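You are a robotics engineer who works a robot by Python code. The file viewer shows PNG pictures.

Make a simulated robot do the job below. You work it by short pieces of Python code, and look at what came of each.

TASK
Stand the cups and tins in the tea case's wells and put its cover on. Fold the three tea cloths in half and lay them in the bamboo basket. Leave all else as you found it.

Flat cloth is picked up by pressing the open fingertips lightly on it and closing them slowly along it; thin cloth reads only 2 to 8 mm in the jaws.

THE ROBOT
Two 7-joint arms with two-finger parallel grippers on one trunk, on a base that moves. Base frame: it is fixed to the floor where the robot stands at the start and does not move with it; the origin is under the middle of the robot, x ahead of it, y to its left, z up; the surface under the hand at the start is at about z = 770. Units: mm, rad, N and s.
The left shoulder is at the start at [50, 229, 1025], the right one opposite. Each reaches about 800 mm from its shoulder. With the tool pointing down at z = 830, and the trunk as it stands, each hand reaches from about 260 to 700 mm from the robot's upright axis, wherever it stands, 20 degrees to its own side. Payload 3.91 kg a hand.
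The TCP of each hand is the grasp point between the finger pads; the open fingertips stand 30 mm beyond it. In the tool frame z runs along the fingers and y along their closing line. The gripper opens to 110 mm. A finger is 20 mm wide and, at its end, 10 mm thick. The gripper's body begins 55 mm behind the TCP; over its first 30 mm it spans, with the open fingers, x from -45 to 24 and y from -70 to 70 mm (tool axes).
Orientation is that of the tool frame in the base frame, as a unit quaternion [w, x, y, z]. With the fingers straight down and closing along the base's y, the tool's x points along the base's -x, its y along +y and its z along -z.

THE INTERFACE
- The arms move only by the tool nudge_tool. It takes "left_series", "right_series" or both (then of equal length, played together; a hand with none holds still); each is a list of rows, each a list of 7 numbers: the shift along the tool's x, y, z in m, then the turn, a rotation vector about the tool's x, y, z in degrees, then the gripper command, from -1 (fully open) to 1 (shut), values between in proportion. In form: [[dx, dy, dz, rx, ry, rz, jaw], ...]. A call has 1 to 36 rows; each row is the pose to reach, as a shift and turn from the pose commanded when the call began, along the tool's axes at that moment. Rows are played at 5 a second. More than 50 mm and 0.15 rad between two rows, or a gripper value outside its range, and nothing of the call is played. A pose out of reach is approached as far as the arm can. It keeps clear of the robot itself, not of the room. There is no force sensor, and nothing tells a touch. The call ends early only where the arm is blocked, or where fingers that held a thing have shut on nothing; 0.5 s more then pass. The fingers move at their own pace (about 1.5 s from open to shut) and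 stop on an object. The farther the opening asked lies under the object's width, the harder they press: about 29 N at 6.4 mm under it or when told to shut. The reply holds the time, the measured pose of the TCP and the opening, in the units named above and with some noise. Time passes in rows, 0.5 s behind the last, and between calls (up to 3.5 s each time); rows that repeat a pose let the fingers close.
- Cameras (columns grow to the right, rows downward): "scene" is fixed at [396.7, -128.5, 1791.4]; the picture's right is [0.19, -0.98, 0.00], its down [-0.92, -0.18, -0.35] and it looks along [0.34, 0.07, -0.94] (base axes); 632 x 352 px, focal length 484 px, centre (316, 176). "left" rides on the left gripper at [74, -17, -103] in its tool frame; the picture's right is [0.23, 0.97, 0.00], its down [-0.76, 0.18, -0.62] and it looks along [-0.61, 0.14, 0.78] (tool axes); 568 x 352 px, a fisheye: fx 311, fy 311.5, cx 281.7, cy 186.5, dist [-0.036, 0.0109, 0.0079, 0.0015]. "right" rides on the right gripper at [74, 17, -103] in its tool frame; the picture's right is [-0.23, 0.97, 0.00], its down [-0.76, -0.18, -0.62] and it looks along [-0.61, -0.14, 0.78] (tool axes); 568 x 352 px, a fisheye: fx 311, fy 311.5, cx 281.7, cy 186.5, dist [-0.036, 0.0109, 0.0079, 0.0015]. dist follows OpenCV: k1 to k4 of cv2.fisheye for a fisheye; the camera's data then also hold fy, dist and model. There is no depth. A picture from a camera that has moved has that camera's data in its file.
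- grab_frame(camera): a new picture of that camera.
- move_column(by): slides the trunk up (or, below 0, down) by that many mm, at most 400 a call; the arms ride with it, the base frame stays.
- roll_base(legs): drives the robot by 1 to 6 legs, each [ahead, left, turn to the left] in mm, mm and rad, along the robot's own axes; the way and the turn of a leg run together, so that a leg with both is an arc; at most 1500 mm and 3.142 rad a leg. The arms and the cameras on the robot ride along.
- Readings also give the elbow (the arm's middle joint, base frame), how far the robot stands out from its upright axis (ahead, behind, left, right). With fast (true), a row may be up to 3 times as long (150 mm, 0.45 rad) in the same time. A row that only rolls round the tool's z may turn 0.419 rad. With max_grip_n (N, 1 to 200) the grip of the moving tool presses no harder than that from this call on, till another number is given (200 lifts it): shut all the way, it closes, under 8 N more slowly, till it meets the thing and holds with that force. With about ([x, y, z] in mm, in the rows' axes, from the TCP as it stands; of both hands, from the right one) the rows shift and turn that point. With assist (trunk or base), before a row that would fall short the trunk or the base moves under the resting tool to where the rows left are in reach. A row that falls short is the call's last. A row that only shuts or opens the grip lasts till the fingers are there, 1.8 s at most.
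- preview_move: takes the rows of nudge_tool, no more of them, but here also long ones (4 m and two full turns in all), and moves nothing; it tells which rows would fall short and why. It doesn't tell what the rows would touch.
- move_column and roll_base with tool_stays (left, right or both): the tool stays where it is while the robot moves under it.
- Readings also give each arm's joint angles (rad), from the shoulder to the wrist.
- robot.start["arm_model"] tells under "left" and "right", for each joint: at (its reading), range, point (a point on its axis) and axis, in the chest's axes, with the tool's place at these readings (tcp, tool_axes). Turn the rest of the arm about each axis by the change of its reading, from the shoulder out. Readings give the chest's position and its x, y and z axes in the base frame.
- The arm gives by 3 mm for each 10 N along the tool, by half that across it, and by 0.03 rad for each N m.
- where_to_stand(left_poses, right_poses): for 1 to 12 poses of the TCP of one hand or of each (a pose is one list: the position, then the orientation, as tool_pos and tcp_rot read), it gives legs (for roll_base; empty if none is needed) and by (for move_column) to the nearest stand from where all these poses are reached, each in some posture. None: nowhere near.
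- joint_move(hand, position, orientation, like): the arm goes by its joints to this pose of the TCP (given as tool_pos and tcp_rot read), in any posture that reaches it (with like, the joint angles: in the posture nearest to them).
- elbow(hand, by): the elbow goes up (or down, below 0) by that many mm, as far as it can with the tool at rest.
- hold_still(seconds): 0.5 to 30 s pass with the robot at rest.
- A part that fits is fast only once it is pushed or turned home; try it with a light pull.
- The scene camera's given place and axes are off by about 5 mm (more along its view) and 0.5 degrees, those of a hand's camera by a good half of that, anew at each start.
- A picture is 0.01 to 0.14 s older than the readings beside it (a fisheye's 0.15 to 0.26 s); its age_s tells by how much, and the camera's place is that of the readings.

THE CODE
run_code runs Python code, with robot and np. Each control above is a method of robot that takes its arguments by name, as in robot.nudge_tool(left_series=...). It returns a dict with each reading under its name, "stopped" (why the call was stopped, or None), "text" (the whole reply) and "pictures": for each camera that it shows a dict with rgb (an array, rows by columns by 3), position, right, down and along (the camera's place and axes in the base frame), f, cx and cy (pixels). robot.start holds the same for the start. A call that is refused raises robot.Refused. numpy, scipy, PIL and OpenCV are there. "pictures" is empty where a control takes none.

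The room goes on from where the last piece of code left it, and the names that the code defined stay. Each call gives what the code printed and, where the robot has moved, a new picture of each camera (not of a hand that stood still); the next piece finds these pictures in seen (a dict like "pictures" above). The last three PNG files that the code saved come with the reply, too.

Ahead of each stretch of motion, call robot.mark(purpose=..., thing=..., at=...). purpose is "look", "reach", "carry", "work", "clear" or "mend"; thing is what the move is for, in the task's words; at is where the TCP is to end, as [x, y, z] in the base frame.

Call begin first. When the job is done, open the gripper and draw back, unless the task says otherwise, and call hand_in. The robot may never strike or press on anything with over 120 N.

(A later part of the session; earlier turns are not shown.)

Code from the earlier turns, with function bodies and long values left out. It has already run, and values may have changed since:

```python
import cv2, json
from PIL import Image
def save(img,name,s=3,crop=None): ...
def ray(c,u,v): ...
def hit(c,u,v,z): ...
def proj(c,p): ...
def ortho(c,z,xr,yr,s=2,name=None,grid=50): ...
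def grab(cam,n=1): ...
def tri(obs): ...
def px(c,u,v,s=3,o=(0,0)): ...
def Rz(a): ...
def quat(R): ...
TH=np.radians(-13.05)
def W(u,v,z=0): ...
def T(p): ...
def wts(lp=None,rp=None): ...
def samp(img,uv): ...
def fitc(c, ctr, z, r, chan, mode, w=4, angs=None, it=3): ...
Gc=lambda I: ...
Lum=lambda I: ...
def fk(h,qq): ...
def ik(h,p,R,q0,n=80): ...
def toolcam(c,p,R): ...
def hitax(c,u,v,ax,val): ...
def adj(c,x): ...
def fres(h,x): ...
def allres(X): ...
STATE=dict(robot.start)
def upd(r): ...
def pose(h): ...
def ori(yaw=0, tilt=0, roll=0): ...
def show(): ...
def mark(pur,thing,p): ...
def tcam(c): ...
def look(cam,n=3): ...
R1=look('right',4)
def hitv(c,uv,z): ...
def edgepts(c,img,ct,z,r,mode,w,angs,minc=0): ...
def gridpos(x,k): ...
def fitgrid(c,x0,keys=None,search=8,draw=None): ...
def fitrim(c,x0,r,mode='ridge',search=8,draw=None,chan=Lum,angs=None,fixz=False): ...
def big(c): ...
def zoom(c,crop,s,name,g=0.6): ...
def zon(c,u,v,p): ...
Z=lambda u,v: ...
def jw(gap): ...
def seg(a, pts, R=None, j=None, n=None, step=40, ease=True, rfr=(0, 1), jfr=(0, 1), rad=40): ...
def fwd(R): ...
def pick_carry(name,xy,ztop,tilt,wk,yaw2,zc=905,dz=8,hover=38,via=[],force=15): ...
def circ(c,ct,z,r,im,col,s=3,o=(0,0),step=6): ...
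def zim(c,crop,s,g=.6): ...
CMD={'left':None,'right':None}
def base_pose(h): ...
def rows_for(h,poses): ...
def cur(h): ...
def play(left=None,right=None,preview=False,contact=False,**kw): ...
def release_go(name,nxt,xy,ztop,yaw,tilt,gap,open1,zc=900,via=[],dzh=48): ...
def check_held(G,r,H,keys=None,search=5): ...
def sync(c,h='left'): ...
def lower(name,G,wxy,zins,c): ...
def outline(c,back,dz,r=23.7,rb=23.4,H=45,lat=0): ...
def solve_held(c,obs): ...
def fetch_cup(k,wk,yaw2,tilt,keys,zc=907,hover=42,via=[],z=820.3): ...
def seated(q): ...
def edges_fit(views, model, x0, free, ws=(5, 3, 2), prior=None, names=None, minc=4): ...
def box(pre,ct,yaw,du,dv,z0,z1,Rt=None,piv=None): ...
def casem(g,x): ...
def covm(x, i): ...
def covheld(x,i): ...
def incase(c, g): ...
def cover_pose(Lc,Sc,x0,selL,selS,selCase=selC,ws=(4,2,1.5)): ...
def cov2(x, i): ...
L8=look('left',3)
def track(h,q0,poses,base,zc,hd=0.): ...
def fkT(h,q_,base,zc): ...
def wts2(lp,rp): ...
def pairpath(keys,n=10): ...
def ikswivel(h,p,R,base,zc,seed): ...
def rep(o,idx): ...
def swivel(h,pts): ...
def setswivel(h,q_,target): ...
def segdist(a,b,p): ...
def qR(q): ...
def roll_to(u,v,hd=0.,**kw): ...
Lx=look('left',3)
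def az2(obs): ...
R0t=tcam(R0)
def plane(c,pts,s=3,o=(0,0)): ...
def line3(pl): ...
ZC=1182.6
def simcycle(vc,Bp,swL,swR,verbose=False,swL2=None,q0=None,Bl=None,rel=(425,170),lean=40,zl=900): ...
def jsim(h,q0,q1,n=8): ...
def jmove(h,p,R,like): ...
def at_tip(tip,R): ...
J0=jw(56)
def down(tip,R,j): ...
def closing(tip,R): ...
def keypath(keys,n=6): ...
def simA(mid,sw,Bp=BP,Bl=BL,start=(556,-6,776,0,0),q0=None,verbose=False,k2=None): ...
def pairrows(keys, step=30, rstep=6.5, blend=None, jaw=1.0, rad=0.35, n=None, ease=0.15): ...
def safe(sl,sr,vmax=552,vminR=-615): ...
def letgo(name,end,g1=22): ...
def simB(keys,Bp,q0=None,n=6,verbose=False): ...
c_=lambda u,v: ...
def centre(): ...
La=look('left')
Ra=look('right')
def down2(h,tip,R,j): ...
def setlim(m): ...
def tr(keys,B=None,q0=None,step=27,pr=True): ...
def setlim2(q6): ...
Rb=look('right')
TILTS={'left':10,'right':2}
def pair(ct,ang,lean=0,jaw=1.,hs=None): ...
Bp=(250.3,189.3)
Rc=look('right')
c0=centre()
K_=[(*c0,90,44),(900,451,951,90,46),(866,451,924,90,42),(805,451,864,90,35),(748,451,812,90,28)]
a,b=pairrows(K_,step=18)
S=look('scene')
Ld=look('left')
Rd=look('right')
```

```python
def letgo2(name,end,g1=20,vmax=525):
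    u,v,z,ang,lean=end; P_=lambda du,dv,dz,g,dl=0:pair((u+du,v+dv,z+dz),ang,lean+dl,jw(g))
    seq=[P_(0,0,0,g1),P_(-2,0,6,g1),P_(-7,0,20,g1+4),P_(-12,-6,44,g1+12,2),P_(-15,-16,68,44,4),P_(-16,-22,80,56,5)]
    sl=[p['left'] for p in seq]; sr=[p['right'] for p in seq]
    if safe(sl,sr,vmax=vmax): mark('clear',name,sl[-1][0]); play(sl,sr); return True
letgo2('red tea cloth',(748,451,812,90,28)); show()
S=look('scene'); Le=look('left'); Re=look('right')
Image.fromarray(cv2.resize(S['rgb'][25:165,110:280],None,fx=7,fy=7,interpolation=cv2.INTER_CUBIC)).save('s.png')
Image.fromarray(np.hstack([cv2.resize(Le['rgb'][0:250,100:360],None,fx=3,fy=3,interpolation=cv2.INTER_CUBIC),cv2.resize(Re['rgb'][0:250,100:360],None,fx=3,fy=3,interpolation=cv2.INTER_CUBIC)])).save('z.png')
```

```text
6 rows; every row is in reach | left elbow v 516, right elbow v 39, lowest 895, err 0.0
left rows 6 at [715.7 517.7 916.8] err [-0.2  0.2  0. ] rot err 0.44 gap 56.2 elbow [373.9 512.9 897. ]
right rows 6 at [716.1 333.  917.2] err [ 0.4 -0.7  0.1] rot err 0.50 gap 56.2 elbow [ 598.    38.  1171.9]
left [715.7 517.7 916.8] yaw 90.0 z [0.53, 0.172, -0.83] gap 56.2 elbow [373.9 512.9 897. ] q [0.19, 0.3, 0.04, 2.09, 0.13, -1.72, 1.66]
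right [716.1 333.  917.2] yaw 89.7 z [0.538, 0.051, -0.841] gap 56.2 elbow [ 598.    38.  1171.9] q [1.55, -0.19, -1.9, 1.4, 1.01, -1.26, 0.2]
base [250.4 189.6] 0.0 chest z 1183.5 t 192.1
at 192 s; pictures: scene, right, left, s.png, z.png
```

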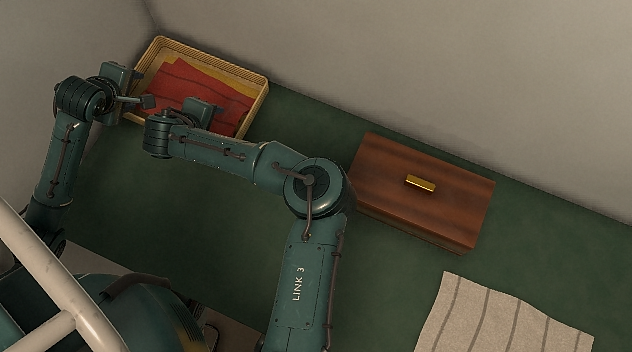

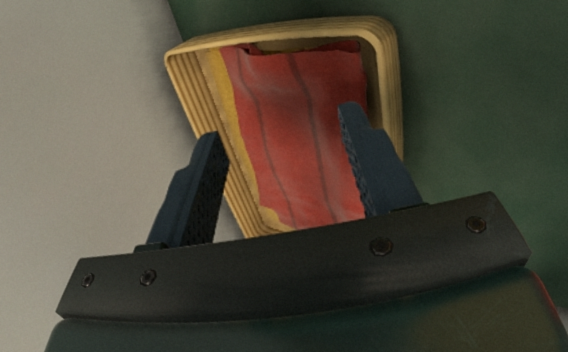

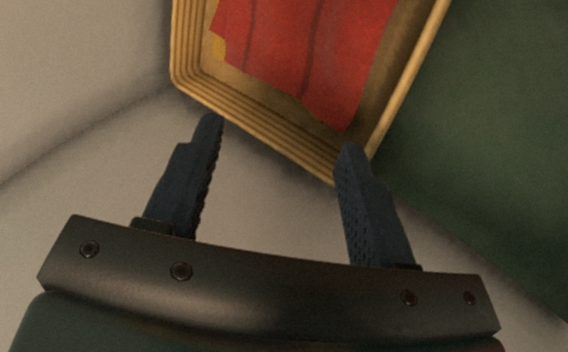

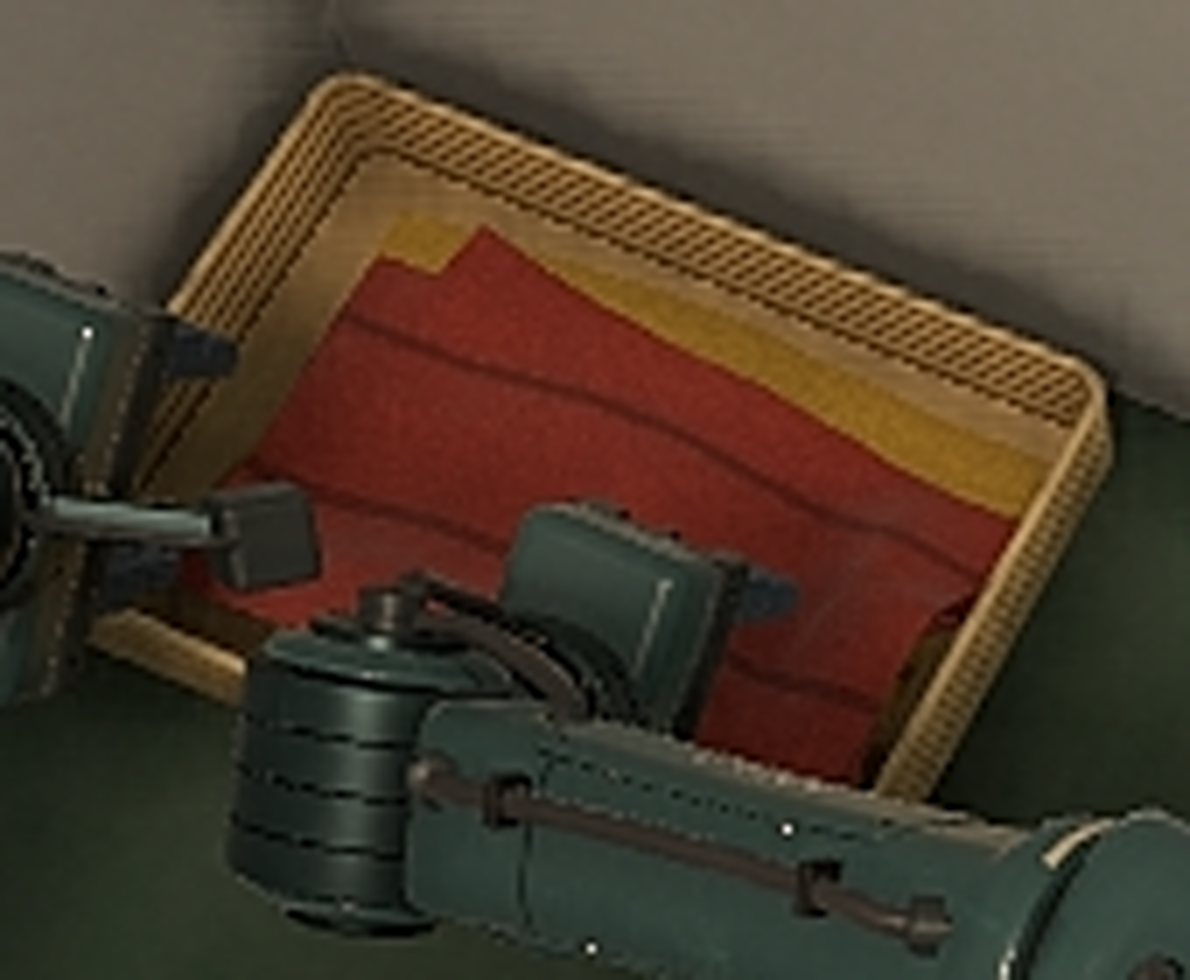

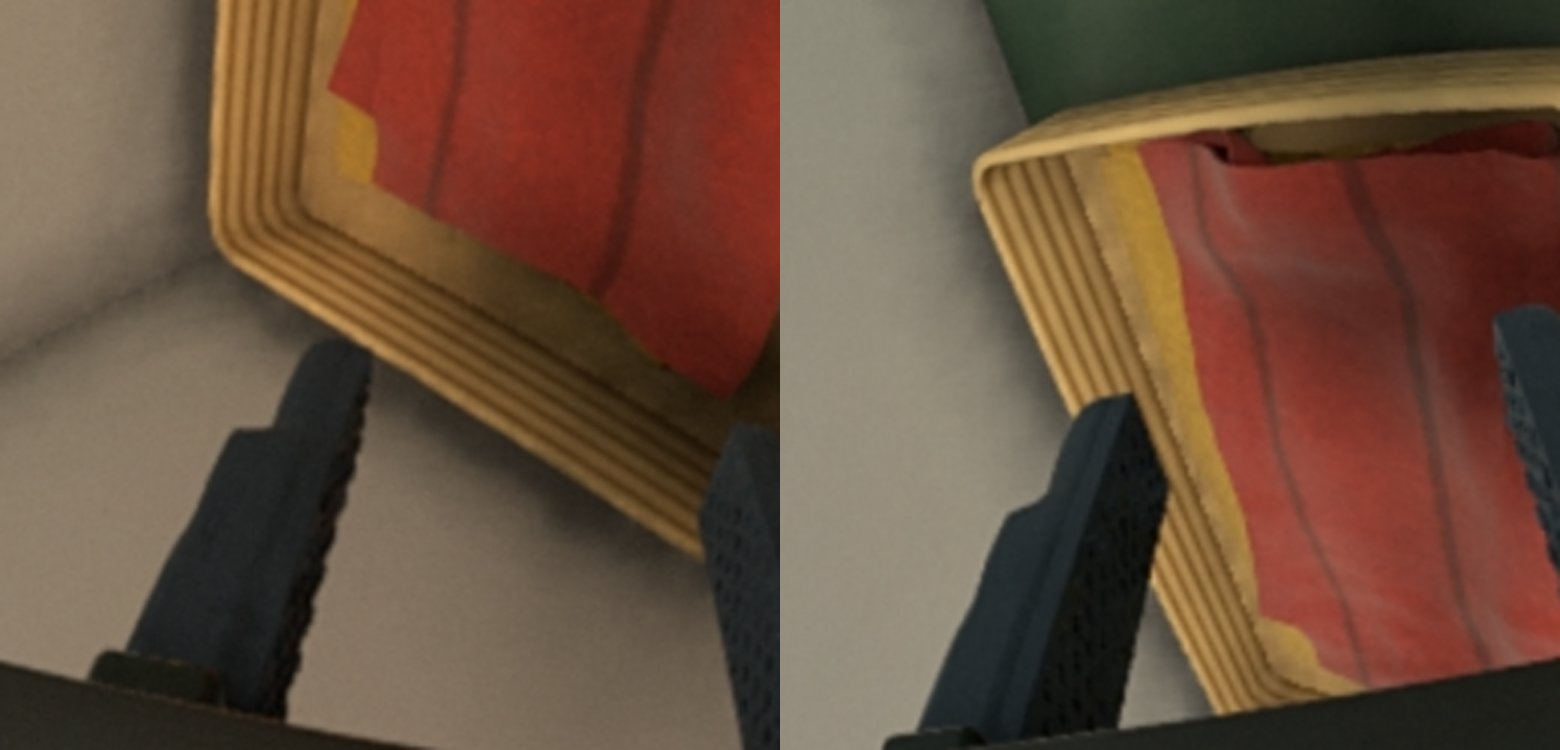

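```python
a=ortho(S,790,(690,930),(290,610),3,None,25); b=ortho(Re,795,(690,930),(290,610),3,None,25)
Image.fromarray(np.vstack([a,b])).save('o.png')
ortho(S,771,(380,760),(-700,-160),2,'g.png',50)
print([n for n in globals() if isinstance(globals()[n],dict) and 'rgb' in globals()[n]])
```

```text
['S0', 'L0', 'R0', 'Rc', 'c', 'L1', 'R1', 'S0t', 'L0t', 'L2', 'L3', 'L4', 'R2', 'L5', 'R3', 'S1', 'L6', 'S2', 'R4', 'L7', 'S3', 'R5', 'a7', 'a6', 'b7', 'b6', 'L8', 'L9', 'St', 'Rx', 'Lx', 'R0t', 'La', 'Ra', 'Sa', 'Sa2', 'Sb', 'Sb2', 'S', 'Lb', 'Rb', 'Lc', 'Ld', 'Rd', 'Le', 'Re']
at 192 s; pictures: o.png, g.png
```

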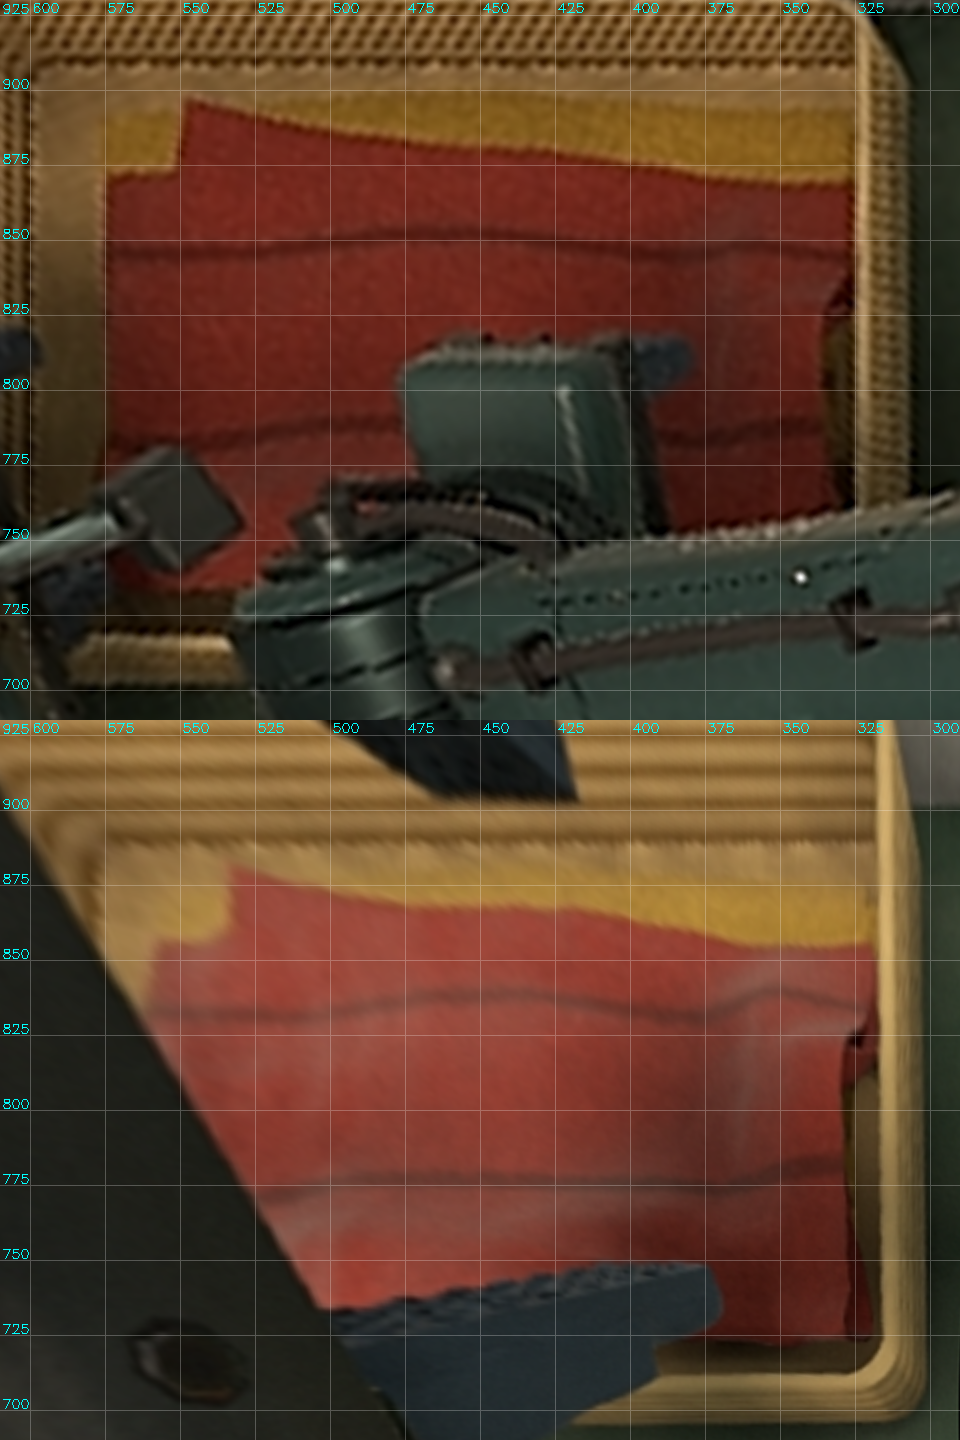

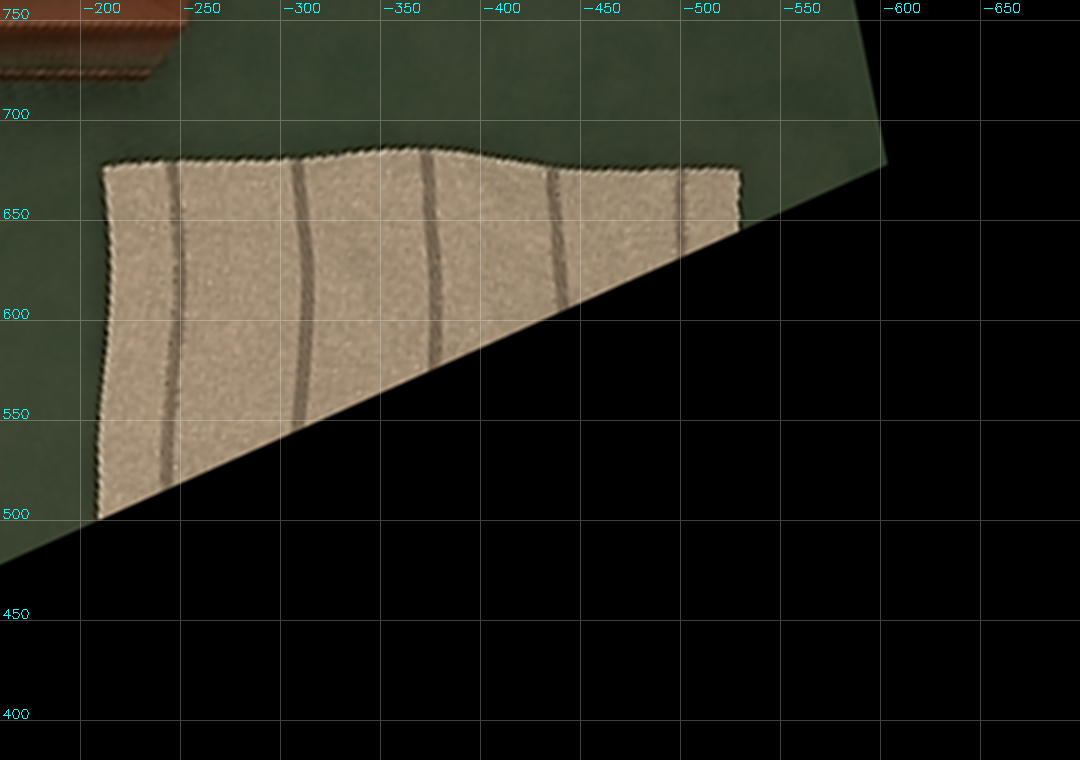

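```python
names=['R0','R1','R2','R3','R4','R5','Rx','Lx','L0','L8','L9','L5']
ims=[]
for n in names:
    c=globals()[n]; im=np.ascontiguousarray(c['rgb']).copy(); cv2.putText(im,n,(5,20),0,0.7,(0,255,255),2); ims.append(im)
    print(n,np.round(c['position']),np.round(c['along'],2))
Image.fromarray(np.vstack([np.hstack(ims[i:i+3]) for i in range(0,12,3)])).save('a.png')
```

```text
R0 [ 360. -373. 1072.] [ 0.6 -0.1 -0.8]
R1 [ 627. -374. 1072.] [ 0.6 -0.1 -0.8]
R2 [ 627. -374. 1072.] [ 0.6 -0.1 -0.8]
R3 [ 778. -498. 1024.] [ 0.1  0.6 -0.8]
R4 [ 778. -168. 1060.] [ 0.1  0.6 -0.8]
R5 [ 779. -168. 1013.] [ 0.1  0.6 -0.8]
Rx [ 690. -193. 1197.] [ 0.1  0.6 -0.8]
Lx [ 469.  132. 1101.] [ 0.7 -0.6 -0.5]
L0 [ 418.   -5. 1062.] [ 0.6  0.1 -0.8]
L8 [557. 156. 944.] [ 0.7 -0.6 -0.5]
L9 [556. 156. 944.] [ 0.7 -0.6 -0.5]
L5 [558. 156. 944.] [ 0.7 -0.6 -0.5]
at 192 s; pictures: a.png
```

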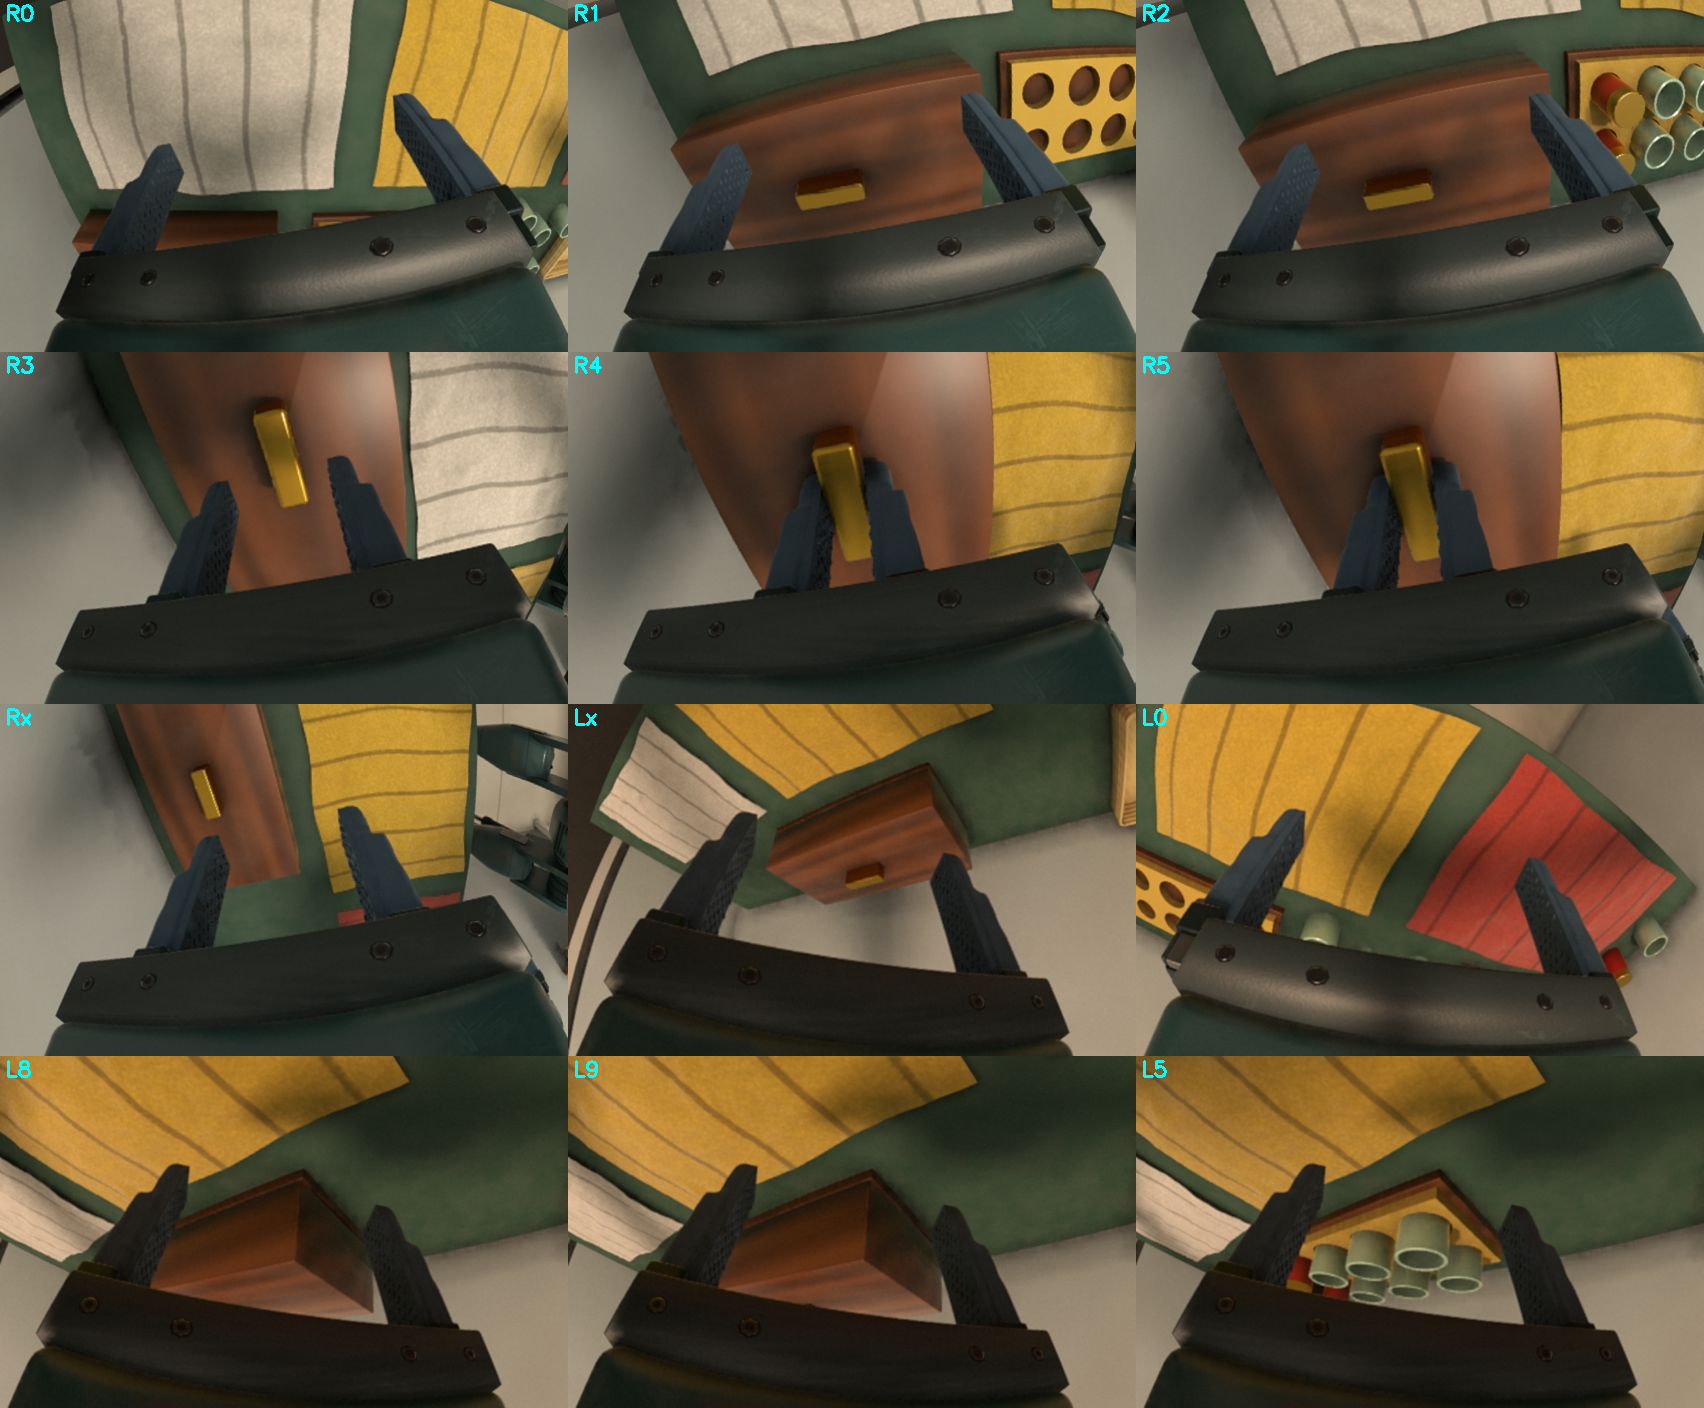

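```python
def wallmap(c,v,ur=(-300,950),zr=(0,1400),s=0.5):
    us=np.arange(ur[1],ur[0],-1/s); zs=np.arange(zr[1],zr[0],-1/s); Z_,U_=np.meshgrid(zs,us,indexing='ij')
    P_=np.stack([U_,np.full_like(U_,v),Z_],-1); uv=proj(c,P_).astype(np.float32)
    im=cv2.remap(np.ascontiguousarray(c['rgb']),uv[...,0],uv[...,1],cv2.INTER_CUBIC)
    im[((P_-c['position'])@np.array(c['along']))<0]=0
    im=(255*(im/255.)**.6).astype(np.uint8)
    for u in range(-200,950,100):
        x=int((ur[1]-u)*s); cv2.line(im,(x,0),(x,8),(255,255,0),1); cv2.putText(im,str(u),(x-10,20),0,.35,(0,255,255),1)
    for z in range(200,1400,200): cv2.putText(im,str(z),(0,int((zr[1]-z)*s)),0,.35,(0,255,255),1)
    return im
Image.fromarray(np.vstack([np.hstack([wallmap(c,-700) for c in (Lx,R0t,L8)]),np.hstack([wallmap(c,-700) for c in (Ra,Rb,La)])])).save('a.png')
```

```text
at 192 s; pictures: a.png
```

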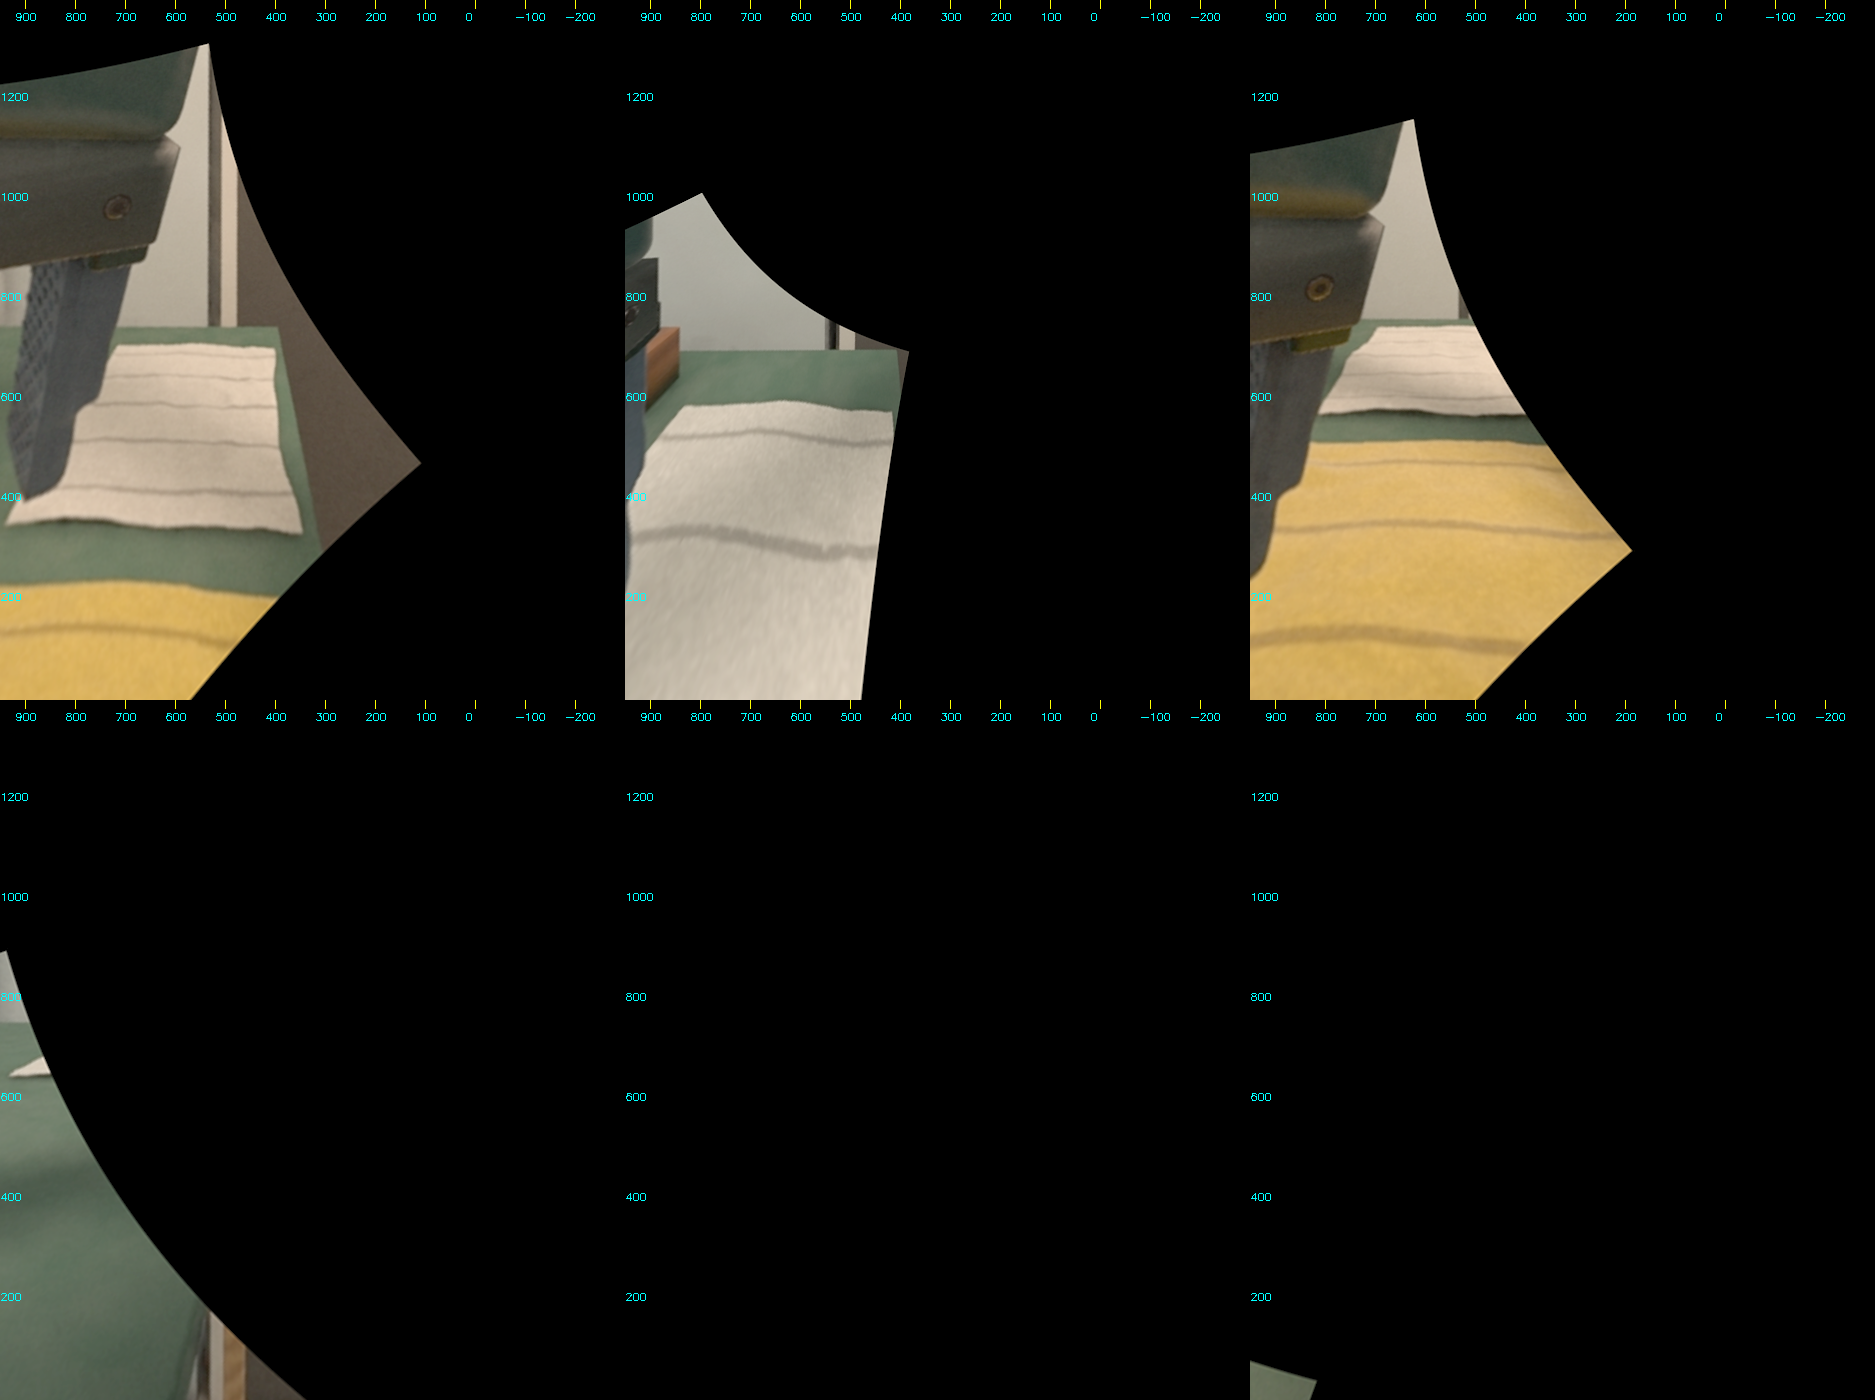

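```python
def zz(c,x0,y0,x1,y1,s,g=.6):
    im=cv2.resize(np.ascontiguousarray(c['rgb'][y0:y1,x0:x1]),None,fx=s,fy=s,interpolation=cv2.INTER_CUBIC); return (255*(im/255.)**g).astype(np.uint8)
A_=np.hstack([zz(Ra,0,0,120,160,5),zz(Rb,0,0,120,160,5),zz(Lx,120,120,240,280,5)])
B_=np.hstack([zz(R0t,0,0,120,160,5),zz(Lx,0,80,120,240,5),zz(R1,0,0,120,160,5)])
Image.fromarray(np.vstack([A_,B_])).save('a.png')
for n in ('Ra','Rb','Lx','R0t','L8','R1'): print(n,np.round(globals()[n]['position']))
```

```text
Ra [368. 379. 930.]
Rb [ 498.   49. 1048.]
Lx [ 469.  132. 1101.]
R0t [ 435. -282. 1072.]
L8 [557. 156. 944.]
R1 [ 627. -374. 1072.]
at 192 s; pictures: a.png
```

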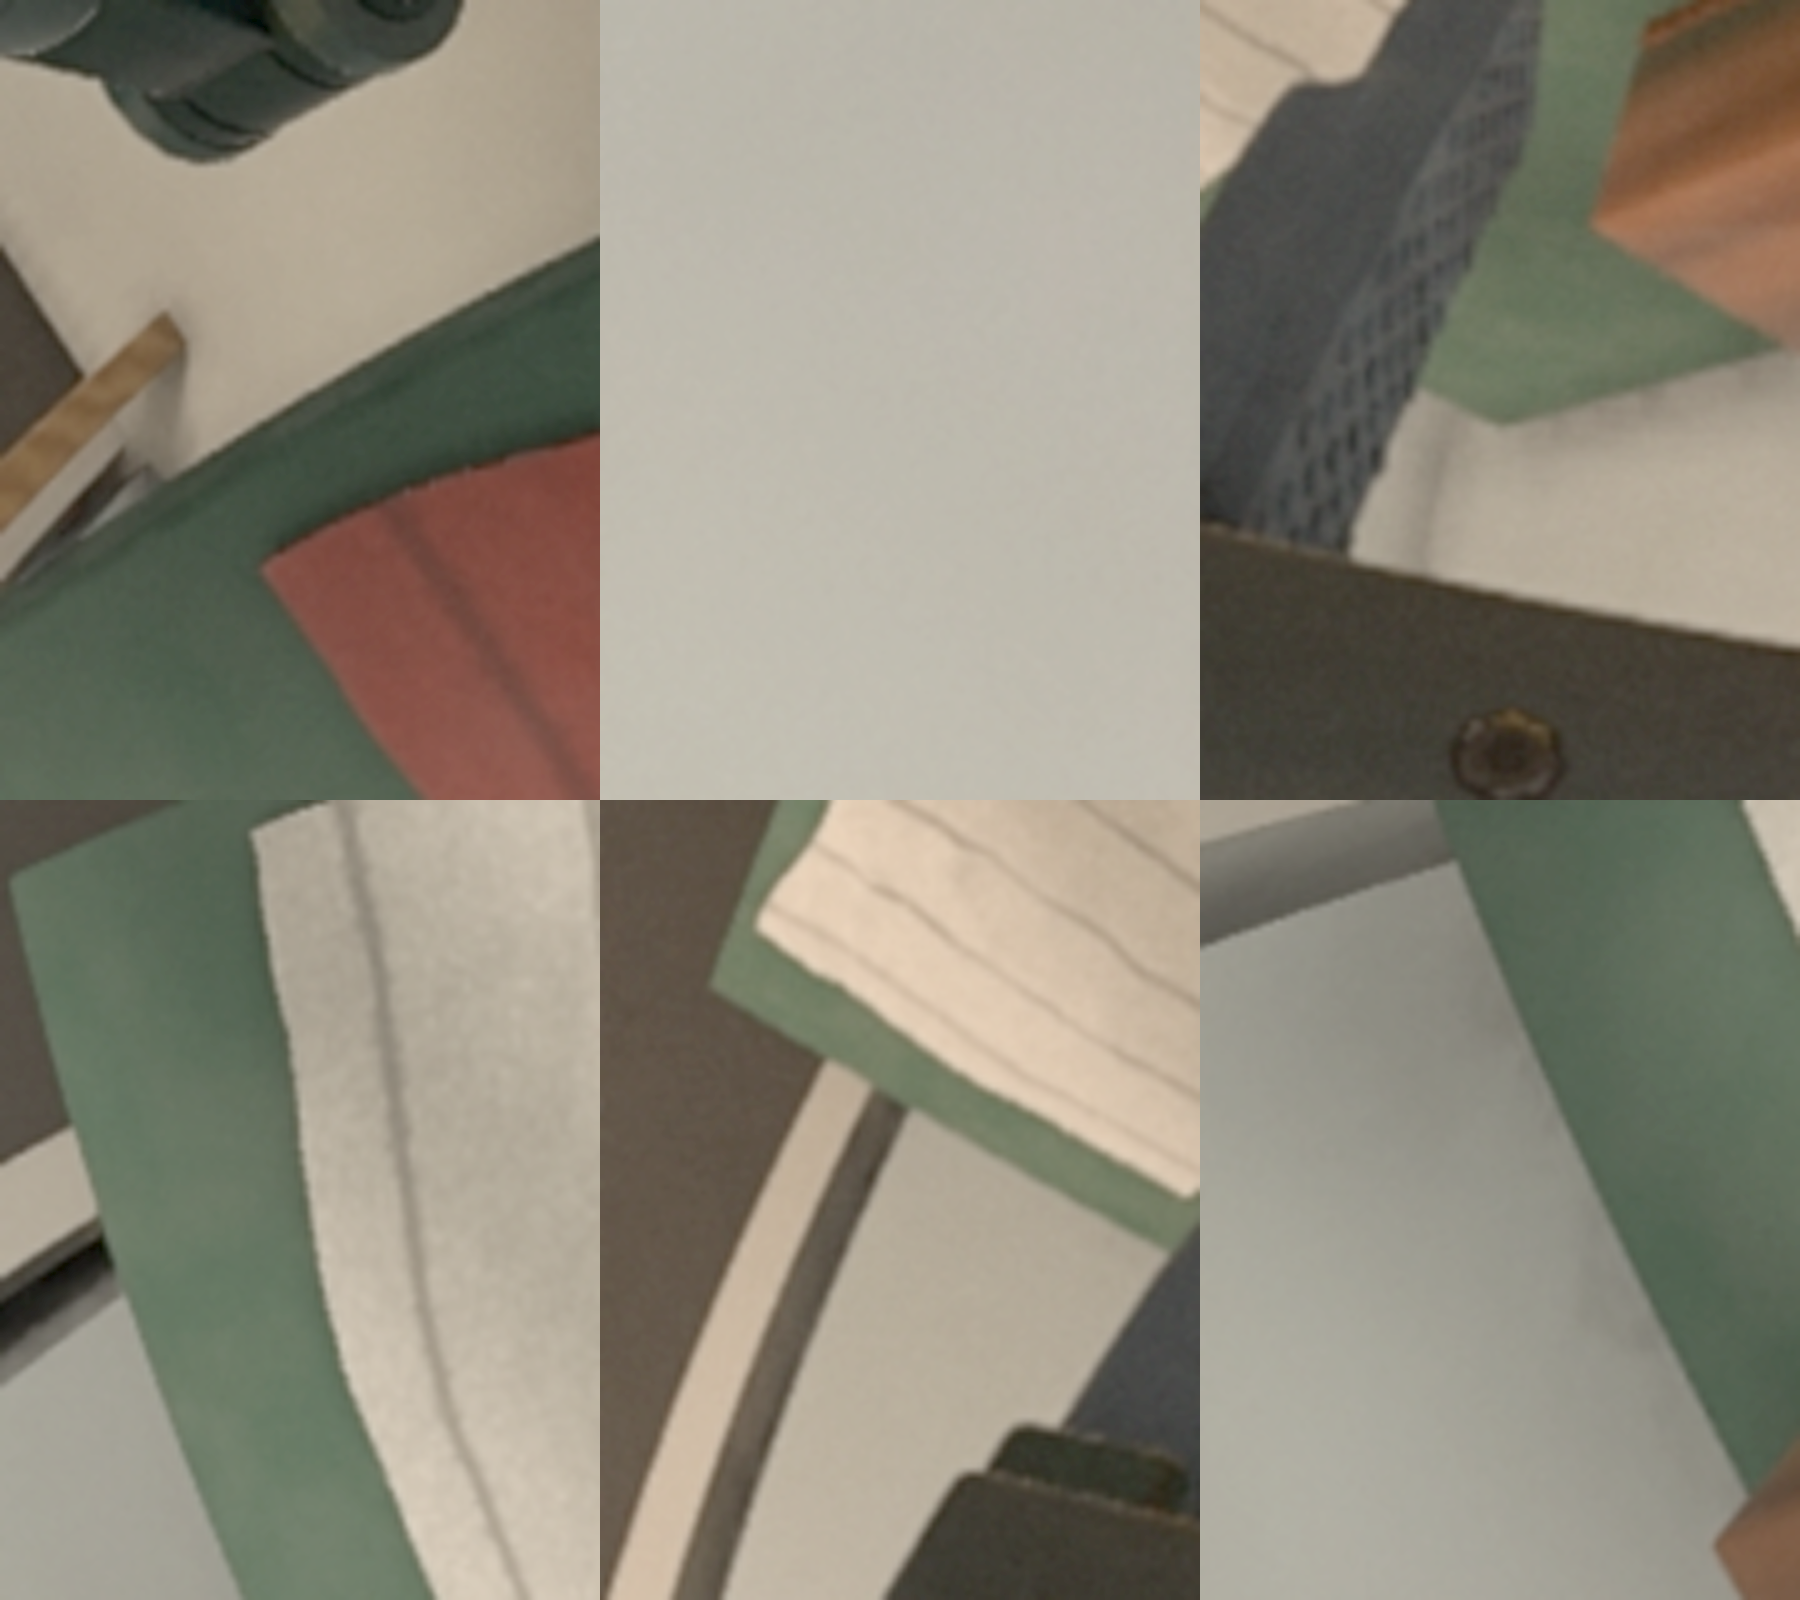

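```python
print('leg foot',hit(Ra,167/5,315/5,0),hit(Ra,185/5,345/5,0))
print('dark panel floor line',hit(Ra,0,245/5,0),hit(Ra,80/5,372/5,0))
print('unit foot',hit(Ra,150/5,467/5,0),hit(Ra,125/5,445/5,0))
def hitu(c,x,y,u):
    d=ray(c,x,y); p=c['position']; return p+d*(u-p[0])/d[0]
print('corner line on back wall',hitu(Lx,120+(1445-1200)/5,120+440/5,936),hitu(Lx,120+(1425-1200)/5,120+560/5,936))
print('table corner',hit(Lx,120+(1503-1200)/5,120+425/5,775),hit(Lx,(710-600)/5,80+(990-800)/5,775),hit(R0t,10/5,(880-800)/5,775))
```

```text
leg foot [ 460.3 -562.5    0. ] [ 489.6 -563.3    0. ]
dark panel floor line [ 326.4 -683.7   -0. ] [ 456.4 -685.3    0. ]
unit foot [ 561.5 -678.6    0. ] [ 532.5 -689.3    0. ]
corner line on back wall [ 936.  -694.8  775.7] [ 936.  -684.2  857.8]
table corner [ 937.9 -632.   775. ] [ 404.1 -638.3  775. ] [ 414.4 -616.   775. ]
at 192 s; pictures: none, as the robot has not moved
```

```python
TILTS['right']=10; HS=95
qN={h:np.array(STATE[h+'_joint angles']) for h in ('left','right')}
cN=centre(); print(cN)
def totab(k,B,hd):
    p=Rz(np.radians(hd))@[k[0],k[1],0]; return (B[0]+p[0],B[1]+p[1],k[2],k[3]+hd,k[4])
def simG(B,hd,mid,verbose=False,lift=None):
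    # retract at the basket stand, roll, hover, pinch, lift, back to mid
    P1=keypath([(*cN,90,33),totab(mid,Bp,0)],6); m=totab(mid,B,hd)
    lift=lift or [(555,-383,870,0,8)]
    P2=keypath([m,(555,-383,812,0,0),(555,-383,773,0,0)]+lift+[(m[0],m[1],985,m[3],m[4])],6); o={}
    for h in qN:
        o1=track(h,qN[h],P1[h],Bp,ZC); o[h]=track(h,o1[-1][0],P2[h],B,ZC,hd); o[h+'1']=o1
    L,Rr=o['left'],o['right']
    cl=min(min(segdist(a[2][3],a[2][5],b[2][5]),segdist(b[2][3],b[2][5],a[2][5])) for a,b in zip(L,Rr))
    f=lambda s,i:min(x[0][i] for x in s); g=lambda s,i:max(x[0][i] for x in s)
    print(B,hd,'err %.0f %.0f'%(max(x[1] for x in L),max(x[1] for x in Rr)),'| L q6 %.2f/%.2f q2 %.2f q4 %.2f-%.2f ez %.0f sw %.0f'%(f(o['left1'],5),f(L,5),f(L,1),f(L,3),g(L,3),min(x[2][3][2] for x in L),swivel('left',fk('left',L[-1][0])[2])),'| R q6 %.2f q2 %.2f q4 %.2f ev %.0f'%(f(Rr,5),f(Rr,1),g(Rr,3),min(x[2][3][1] for x in Rr)),'clear %.0f'%cl, np.round(m))
    return o
for hd in (-30,-45,-55):
    for B in ((150,-150),(150,-80),(190,-100),(190,-30),(120,-30)):
        simG(B,hd,(470,40,940,80,45))
```

```text
[731.9 428.7 891.9]
(150, -150) -30 err 0 0 | L q6 -1.72/-1.87 q2 -0.07 q4 1.09-2.24 ez 894 sw 12 | R q6 -1.54 q2 0.37 q4 2.25 ev -619 clear 171 [ 577. -350.  940.   50.   45.]
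(150, -80) -30 err 0 0 | L q6 -1.72/-1.86 q2 -0.29 q4 0.56-2.24 ez 896 sw 13 | R q6 -1.47 q2 0.42 q4 2.25 ev -577 clear 169 [ 577. -280.  940.   50.   45.]
(190, -100) -30 err 0 0 | L q6 -1.72/-1.87 q2 -0.21 q4 0.94-2.24 ez 894 sw 12 | R q6 -1.51 q2 0.42 q4 2.25 ev -603 clear 177 [ 617. -300.  940.   50.   45.]
(190, -30) -30 err 10 0 | L q6 -1.72/-1.75 q2 -0.38 q4 0.34-2.24 ez 897 sw 82 | R q6 -1.45 q2 0.44 q4 2.25 ev -551 clear 179 [ 617. -230.  940.   50.   45.]
(120, -30) -30 err 36 0 | L q6 -1.72/-1.72 q2 -0.38 q4 0.14-2.24 ez 899 sw 86 | R q6 -1.42 q2 0.43 q4 2.25 ev -530 clear 160 [ 547. -230.  940.   50.   45.]
(150, -150) -45 err 0 0 | L q6 -1.72/-1.92 q2 0.09 q4 1.43-2.24 ez 892 sw 19 | R q6 -1.50 q2 0.12 q4 2.25 ev -629 clear 178 [ 511. -454.  940.   35.   45.]
(150, -80) -45 err 0 0 | L q6 -1.72/-1.88 q2 0.04 q4 1.11-2.24 ez 894 sw 12 | R q6 -1.43 q2 0.27 q4 2.25 ev -557 clear 177 [ 511. -384.  940.   35.   45.]
(190, -100) -45 err 0 0 | L q6 -1.72/-1.92 q2 0.06 q4 1.33-2.24 ez 892 sw 19 | R q6 -1.46 q2 0.32 q4 2.25 ev -578 clear 182 [ 551. -404.  940.   35.   45.]
(190, -30) -45 err 0 0 | L q6 -1.72/-1.87 q2 -0.10 q4 0.93-2.24 ez 895 sw 12 | R q6 -1.41 q2 0.40 q4 2.25 ev -514 clear 181 [ 551. -334.  940.   35.   45.]
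(120, -30) -45 err 0 0 | L q6 -1.72/-1.86 q2 -0.09 q4 0.59-2.24 ez 897 sw 13 | R q6 -1.39 q2 0.26 q4 2.25 ev -505 clear 170 [ 481. -334.  940.   35.   45.]
(150, -150) -55 err 0 0 | L q6 -1.72/-1.92 q2 0.11 q4 1.62-2.24 ez 890 sw 25 | R q6 -1.48 q2 -0.07 q4 2.25 ev -620 clear 184 [ 452. -512.  940.   25.   45.]
(150, -80) -55 err 0 0 | L q6 -1.72/-1.92 q2 0.09 q4 1.34-2.24 ez 892 sw 17 | R q6 -1.41 q2 0.06 q4 2.25 ev -548 clear 181 [ 452. -442.  940.   25.   45.]
(190, -100) -55 err 0 0 | L q6 -1.72/-1.92 q2 0.09 q4 1.53-2.24 ez 890 sw 29 | R q6 -1.44 q2 0.13 q4 2.25 ev -569 clear 188 [ 492. -462.  940.   25.   45.]
(190, -30) -55 err 0 0 | L q6 -1.72/-1.92 q2 0.07 q4 1.20-2.24 ez 893 sw 13 | R q6 -1.39 q2 0.23 q4 2.25 ev -498 clear 184 [ 492. -392.  940.   25.   45.]
(120, -30) -55 err 0 0 | L q6 -1.72/-1.87 q2 0.06 q4 0.98-2.24 ez 894 sw 12 | R q6 -1.39 q2 0.01 q4 2.25 ev -496 clear 176 [ 422. -392.  940.   25.   45.]
at 192 s; pictures: none, as the robot has not moved
```

```python
MR=(470,115,945,70,48)
for hd,B in ((-45,(170,-70)),(-45,(190,-60)),(-50,(180,-60)),(-55,(180,-50)),(-55,(150,-50)),(-60,(180,-30)),(-40,(190,-70))):
    o=simG(B,hd,MR); print('    Lq6',[round(float(x[0][5]),2) for x in o['left'][2::3]],'Rq2',[round(float(x[0][1]),2) for x in o['right'][2::3]],'Rq4',[round(float(x[0][3]),2) for x in o['right'][2::3]])
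```

```text
(170, -70) -45 err 0 0 | L q6 -1.69/-1.86 q2 0.03 q4 1.12-2.27 ez 897 sw 15 | R q6 -1.67 q2 0.05 q4 2.03 ev -538 clear 181 [ 584. -321.  945.   25.   48.]
    Lq6 [-1.75, -1.79, -1.73, -1.68, -1.78, -1.86, -1.82, -1.68] Rq2 [0.2, 0.38, 0.37, 0.36, 0.36, 0.34, 0.18, 0.05] Rq4 [1.88, 1.74, 1.7, 1.67, 1.77, 1.85, 1.93, 2.03]
(190, -60) -45 err 0 0 | L q6 -1.69/-1.87 q2 -0.01 q4 1.12-2.27 ez 896 sw 15 | R q6 -1.67 q2 0.05 q4 2.03 ev -537 clear 183 [ 604. -311.  945.   25.   48.]
    Lq6 [-1.76, -1.8, -1.74, -1.69, -1.79, -1.87, -1.83, -1.68] Rq2 [0.23, 0.45, 0.44, 0.43, 0.43, 0.41, 0.21, 0.05] Rq4 [1.92, 1.8, 1.77, 1.73, 1.84, 1.92, 1.97, 2.03]
(180, -60) -50 err 0 0 | L q6 -1.69/-1.90 q2 0.09 q4 1.22-2.27 ez 896 sw 15 | R q6 -1.66 q2 0.05 q4 2.03 ev -519 clear 183 [ 570. -346.  945.   20.   48.]
    Lq6 [-1.76, -1.83, -1.78, -1.72, -1.82, -1.9, -1.84, -1.68] Rq2 [0.17, 0.31, 0.3, 0.29, 0.29, 0.28, 0.15, 0.05] Rq4 [1.86, 1.68, 1.65, 1.61, 1.72, 1.8, 1.91, 2.03]
(180, -50) -55 err 0 0 | L q6 -1.69/-1.92 q2 0.16 q4 1.28-2.27 ez 896 sw 16 | R q6 -1.66 q2 0.04 q4 2.03 ev -495 clear 185 [ 544. -369.  945.   15.   48.]
    Lq6 [-1.77, -1.86, -1.8, -1.75, -1.84, -1.92, -1.84, -1.67] Rq2 [0.13, 0.22, 0.21, 0.19, 0.2, 0.19, 0.11, 0.04] Rq4 [1.81, 1.58, 1.54, 1.5, 1.62, 1.7, 1.87, 2.03]
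(150, -50) -55 err 0 0 | L q6 -1.69/-1.88 q2 0.18 q4 1.20-2.27 ez 897 sw 15 | R q6 -1.66 q2 0.04 q4 2.03 ev -483 clear 182 [ 514. -369.  945.   15.   48.]
    Lq6 [-1.75, -1.81, -1.76, -1.7, -1.8, -1.88, -1.83, -1.68] Rq2 [0.09, 0.13, 0.12, 0.1, 0.11, 0.11, 0.08, 0.04] Rq4 [1.75, 1.44, 1.41, 1.37, 1.48, 1.57, 1.81, 2.03]
(180, -30) -60 err 0 0 | L q6 -1.69/-1.92 q2 0.21 q4 1.30-2.27 ez 896 sw 18 | R q6 -1.65 q2 0.04 q4 2.03 ev -463 clear 185 [ 515. -380.  945.   10.   48.]
    Lq6 [-1.77, -1.86, -1.81, -1.76, -1.85, -1.92, -1.84, -1.67] Rq2 [0.1, 0.12, 0.11, 0.1, 0.11, 0.11, 0.08, 0.04] Rq4 [1.76, 1.45, 1.41, 1.37, 1.49, 1.58, 1.82, 2.03]
(190, -70) -40 err 0 0 | L q6 -1.69/-1.85 q2 -0.08 q4 1.04-2.27 ez 897 sw 15 | R q6 -1.67 q2 0.05 q4 2.03 ev -559 clear 181 [ 624. -284.  945.   30.   48.]
    Lq6 [-1.75, -1.77, -1.71, -1.65, -1.76, -1.84, -1.82, -1.68] Rq2 [0.26, 0.54, 0.53, 0.52, 0.51, 0.5, 0.24, 0.05] Rq4 [1.96, 1.9, 1.86, 1.82, 1.93, 2.0, 2.02, 2.03]
at 192 s; pictures: none, as the robot has not moved
```

```python
def roll_legs(pts,**kw):
    b=STATE['robot x, y, heading']; B=T([b[0],b[1],0]); h0=b[2]-TH; legs=[]
    for u,v,hd in pts:
        dh=np.radians(hd)-h0
        if abs(dh)<0.006: dh=0.
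        k=1 if dh==0 else (dh/2)/np.sin(dh/2)
        d=Rz(h0+dh/2).T@np.array([u-B[0],v-B[1],0])*k; legs.append([float(d[0]),float(d[1]),float(dh)]); B=np.array([u,v,0.]); h0+=dh
    r=upd(robot.roll_base(legs=legs,**kw)); CMD['left']=CMD['right']=None
    if r['stopped']: print('STOPPED',r['stopped'])
    return r
BG=(160,-70); HG=-45
MR=(480,130,935,72,44)
a,b=pairrows([(*cN,90,33),(730,385,920,84,39),totab(MR,Bp,0)],step=30,jaw=J0)
L=track('left',STATE['left_joint angles'],a,Bp,ZC); print([round(float(x[0][5]),2) for x in L],[int(x[2][3][1]) for x in L])
if safe(a,b,vmax=520):
    mark('reach','grey tea cloth',a[-1][0]); r=play(a,b)
    if not r['stopped']:
        m=totab(MR,BG,HG); mark('reach','grey tea cloth',pair(m[:3],m[3],m[4])['left'][0]); roll_legs([(*BG,HG)])
show(); print(centre())
```

```text
[-1.71, -1.7, -1.68, -1.65, -1.63, -1.6, -1.59] [510, 506, 502, 498, 494, 489, 487]
7 rows; every row is in reach | left elbow v 511, right elbow v -32, lowest 894, err 0.0
left rows 7 at [738.7 410.3 955.2] err [ 0.2 -0.7 -1.1] rot err 0.49 gap 56.2 elbow [386.9 488.  893.9]
right rows 7 at [680.  229.7 956.3] err [ 0.2 -0.7  0. ] rot err 0.60 gap 56.2 elbow [ 607.6  -34.6 1203. ]
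left [ 657.2 -264.   955.5] yaw 26.7 z [0.471, -0.53, -0.705] gap 56.2 elbow [464.2  39.8 894. ] q [0.23, 0.23, -0.13, 2.17, 0.16, -1.57, 1.59]
right [ 487.5 -349.2  956.5] yaw 27.2 z [0.467, -0.53, -0.707] gap 56.2 elbow [ 248.5 -484.3 1203.9] q [1.66, 0.04, -1.95, 1.92, 0.8, -1.53, 0.69]
base [153.5 -70.7] -45.0 chest z 1183.4 t 197.2
[ 586.4 -322.5  934.8]
at 197 s; pictures: scene, right, left
```

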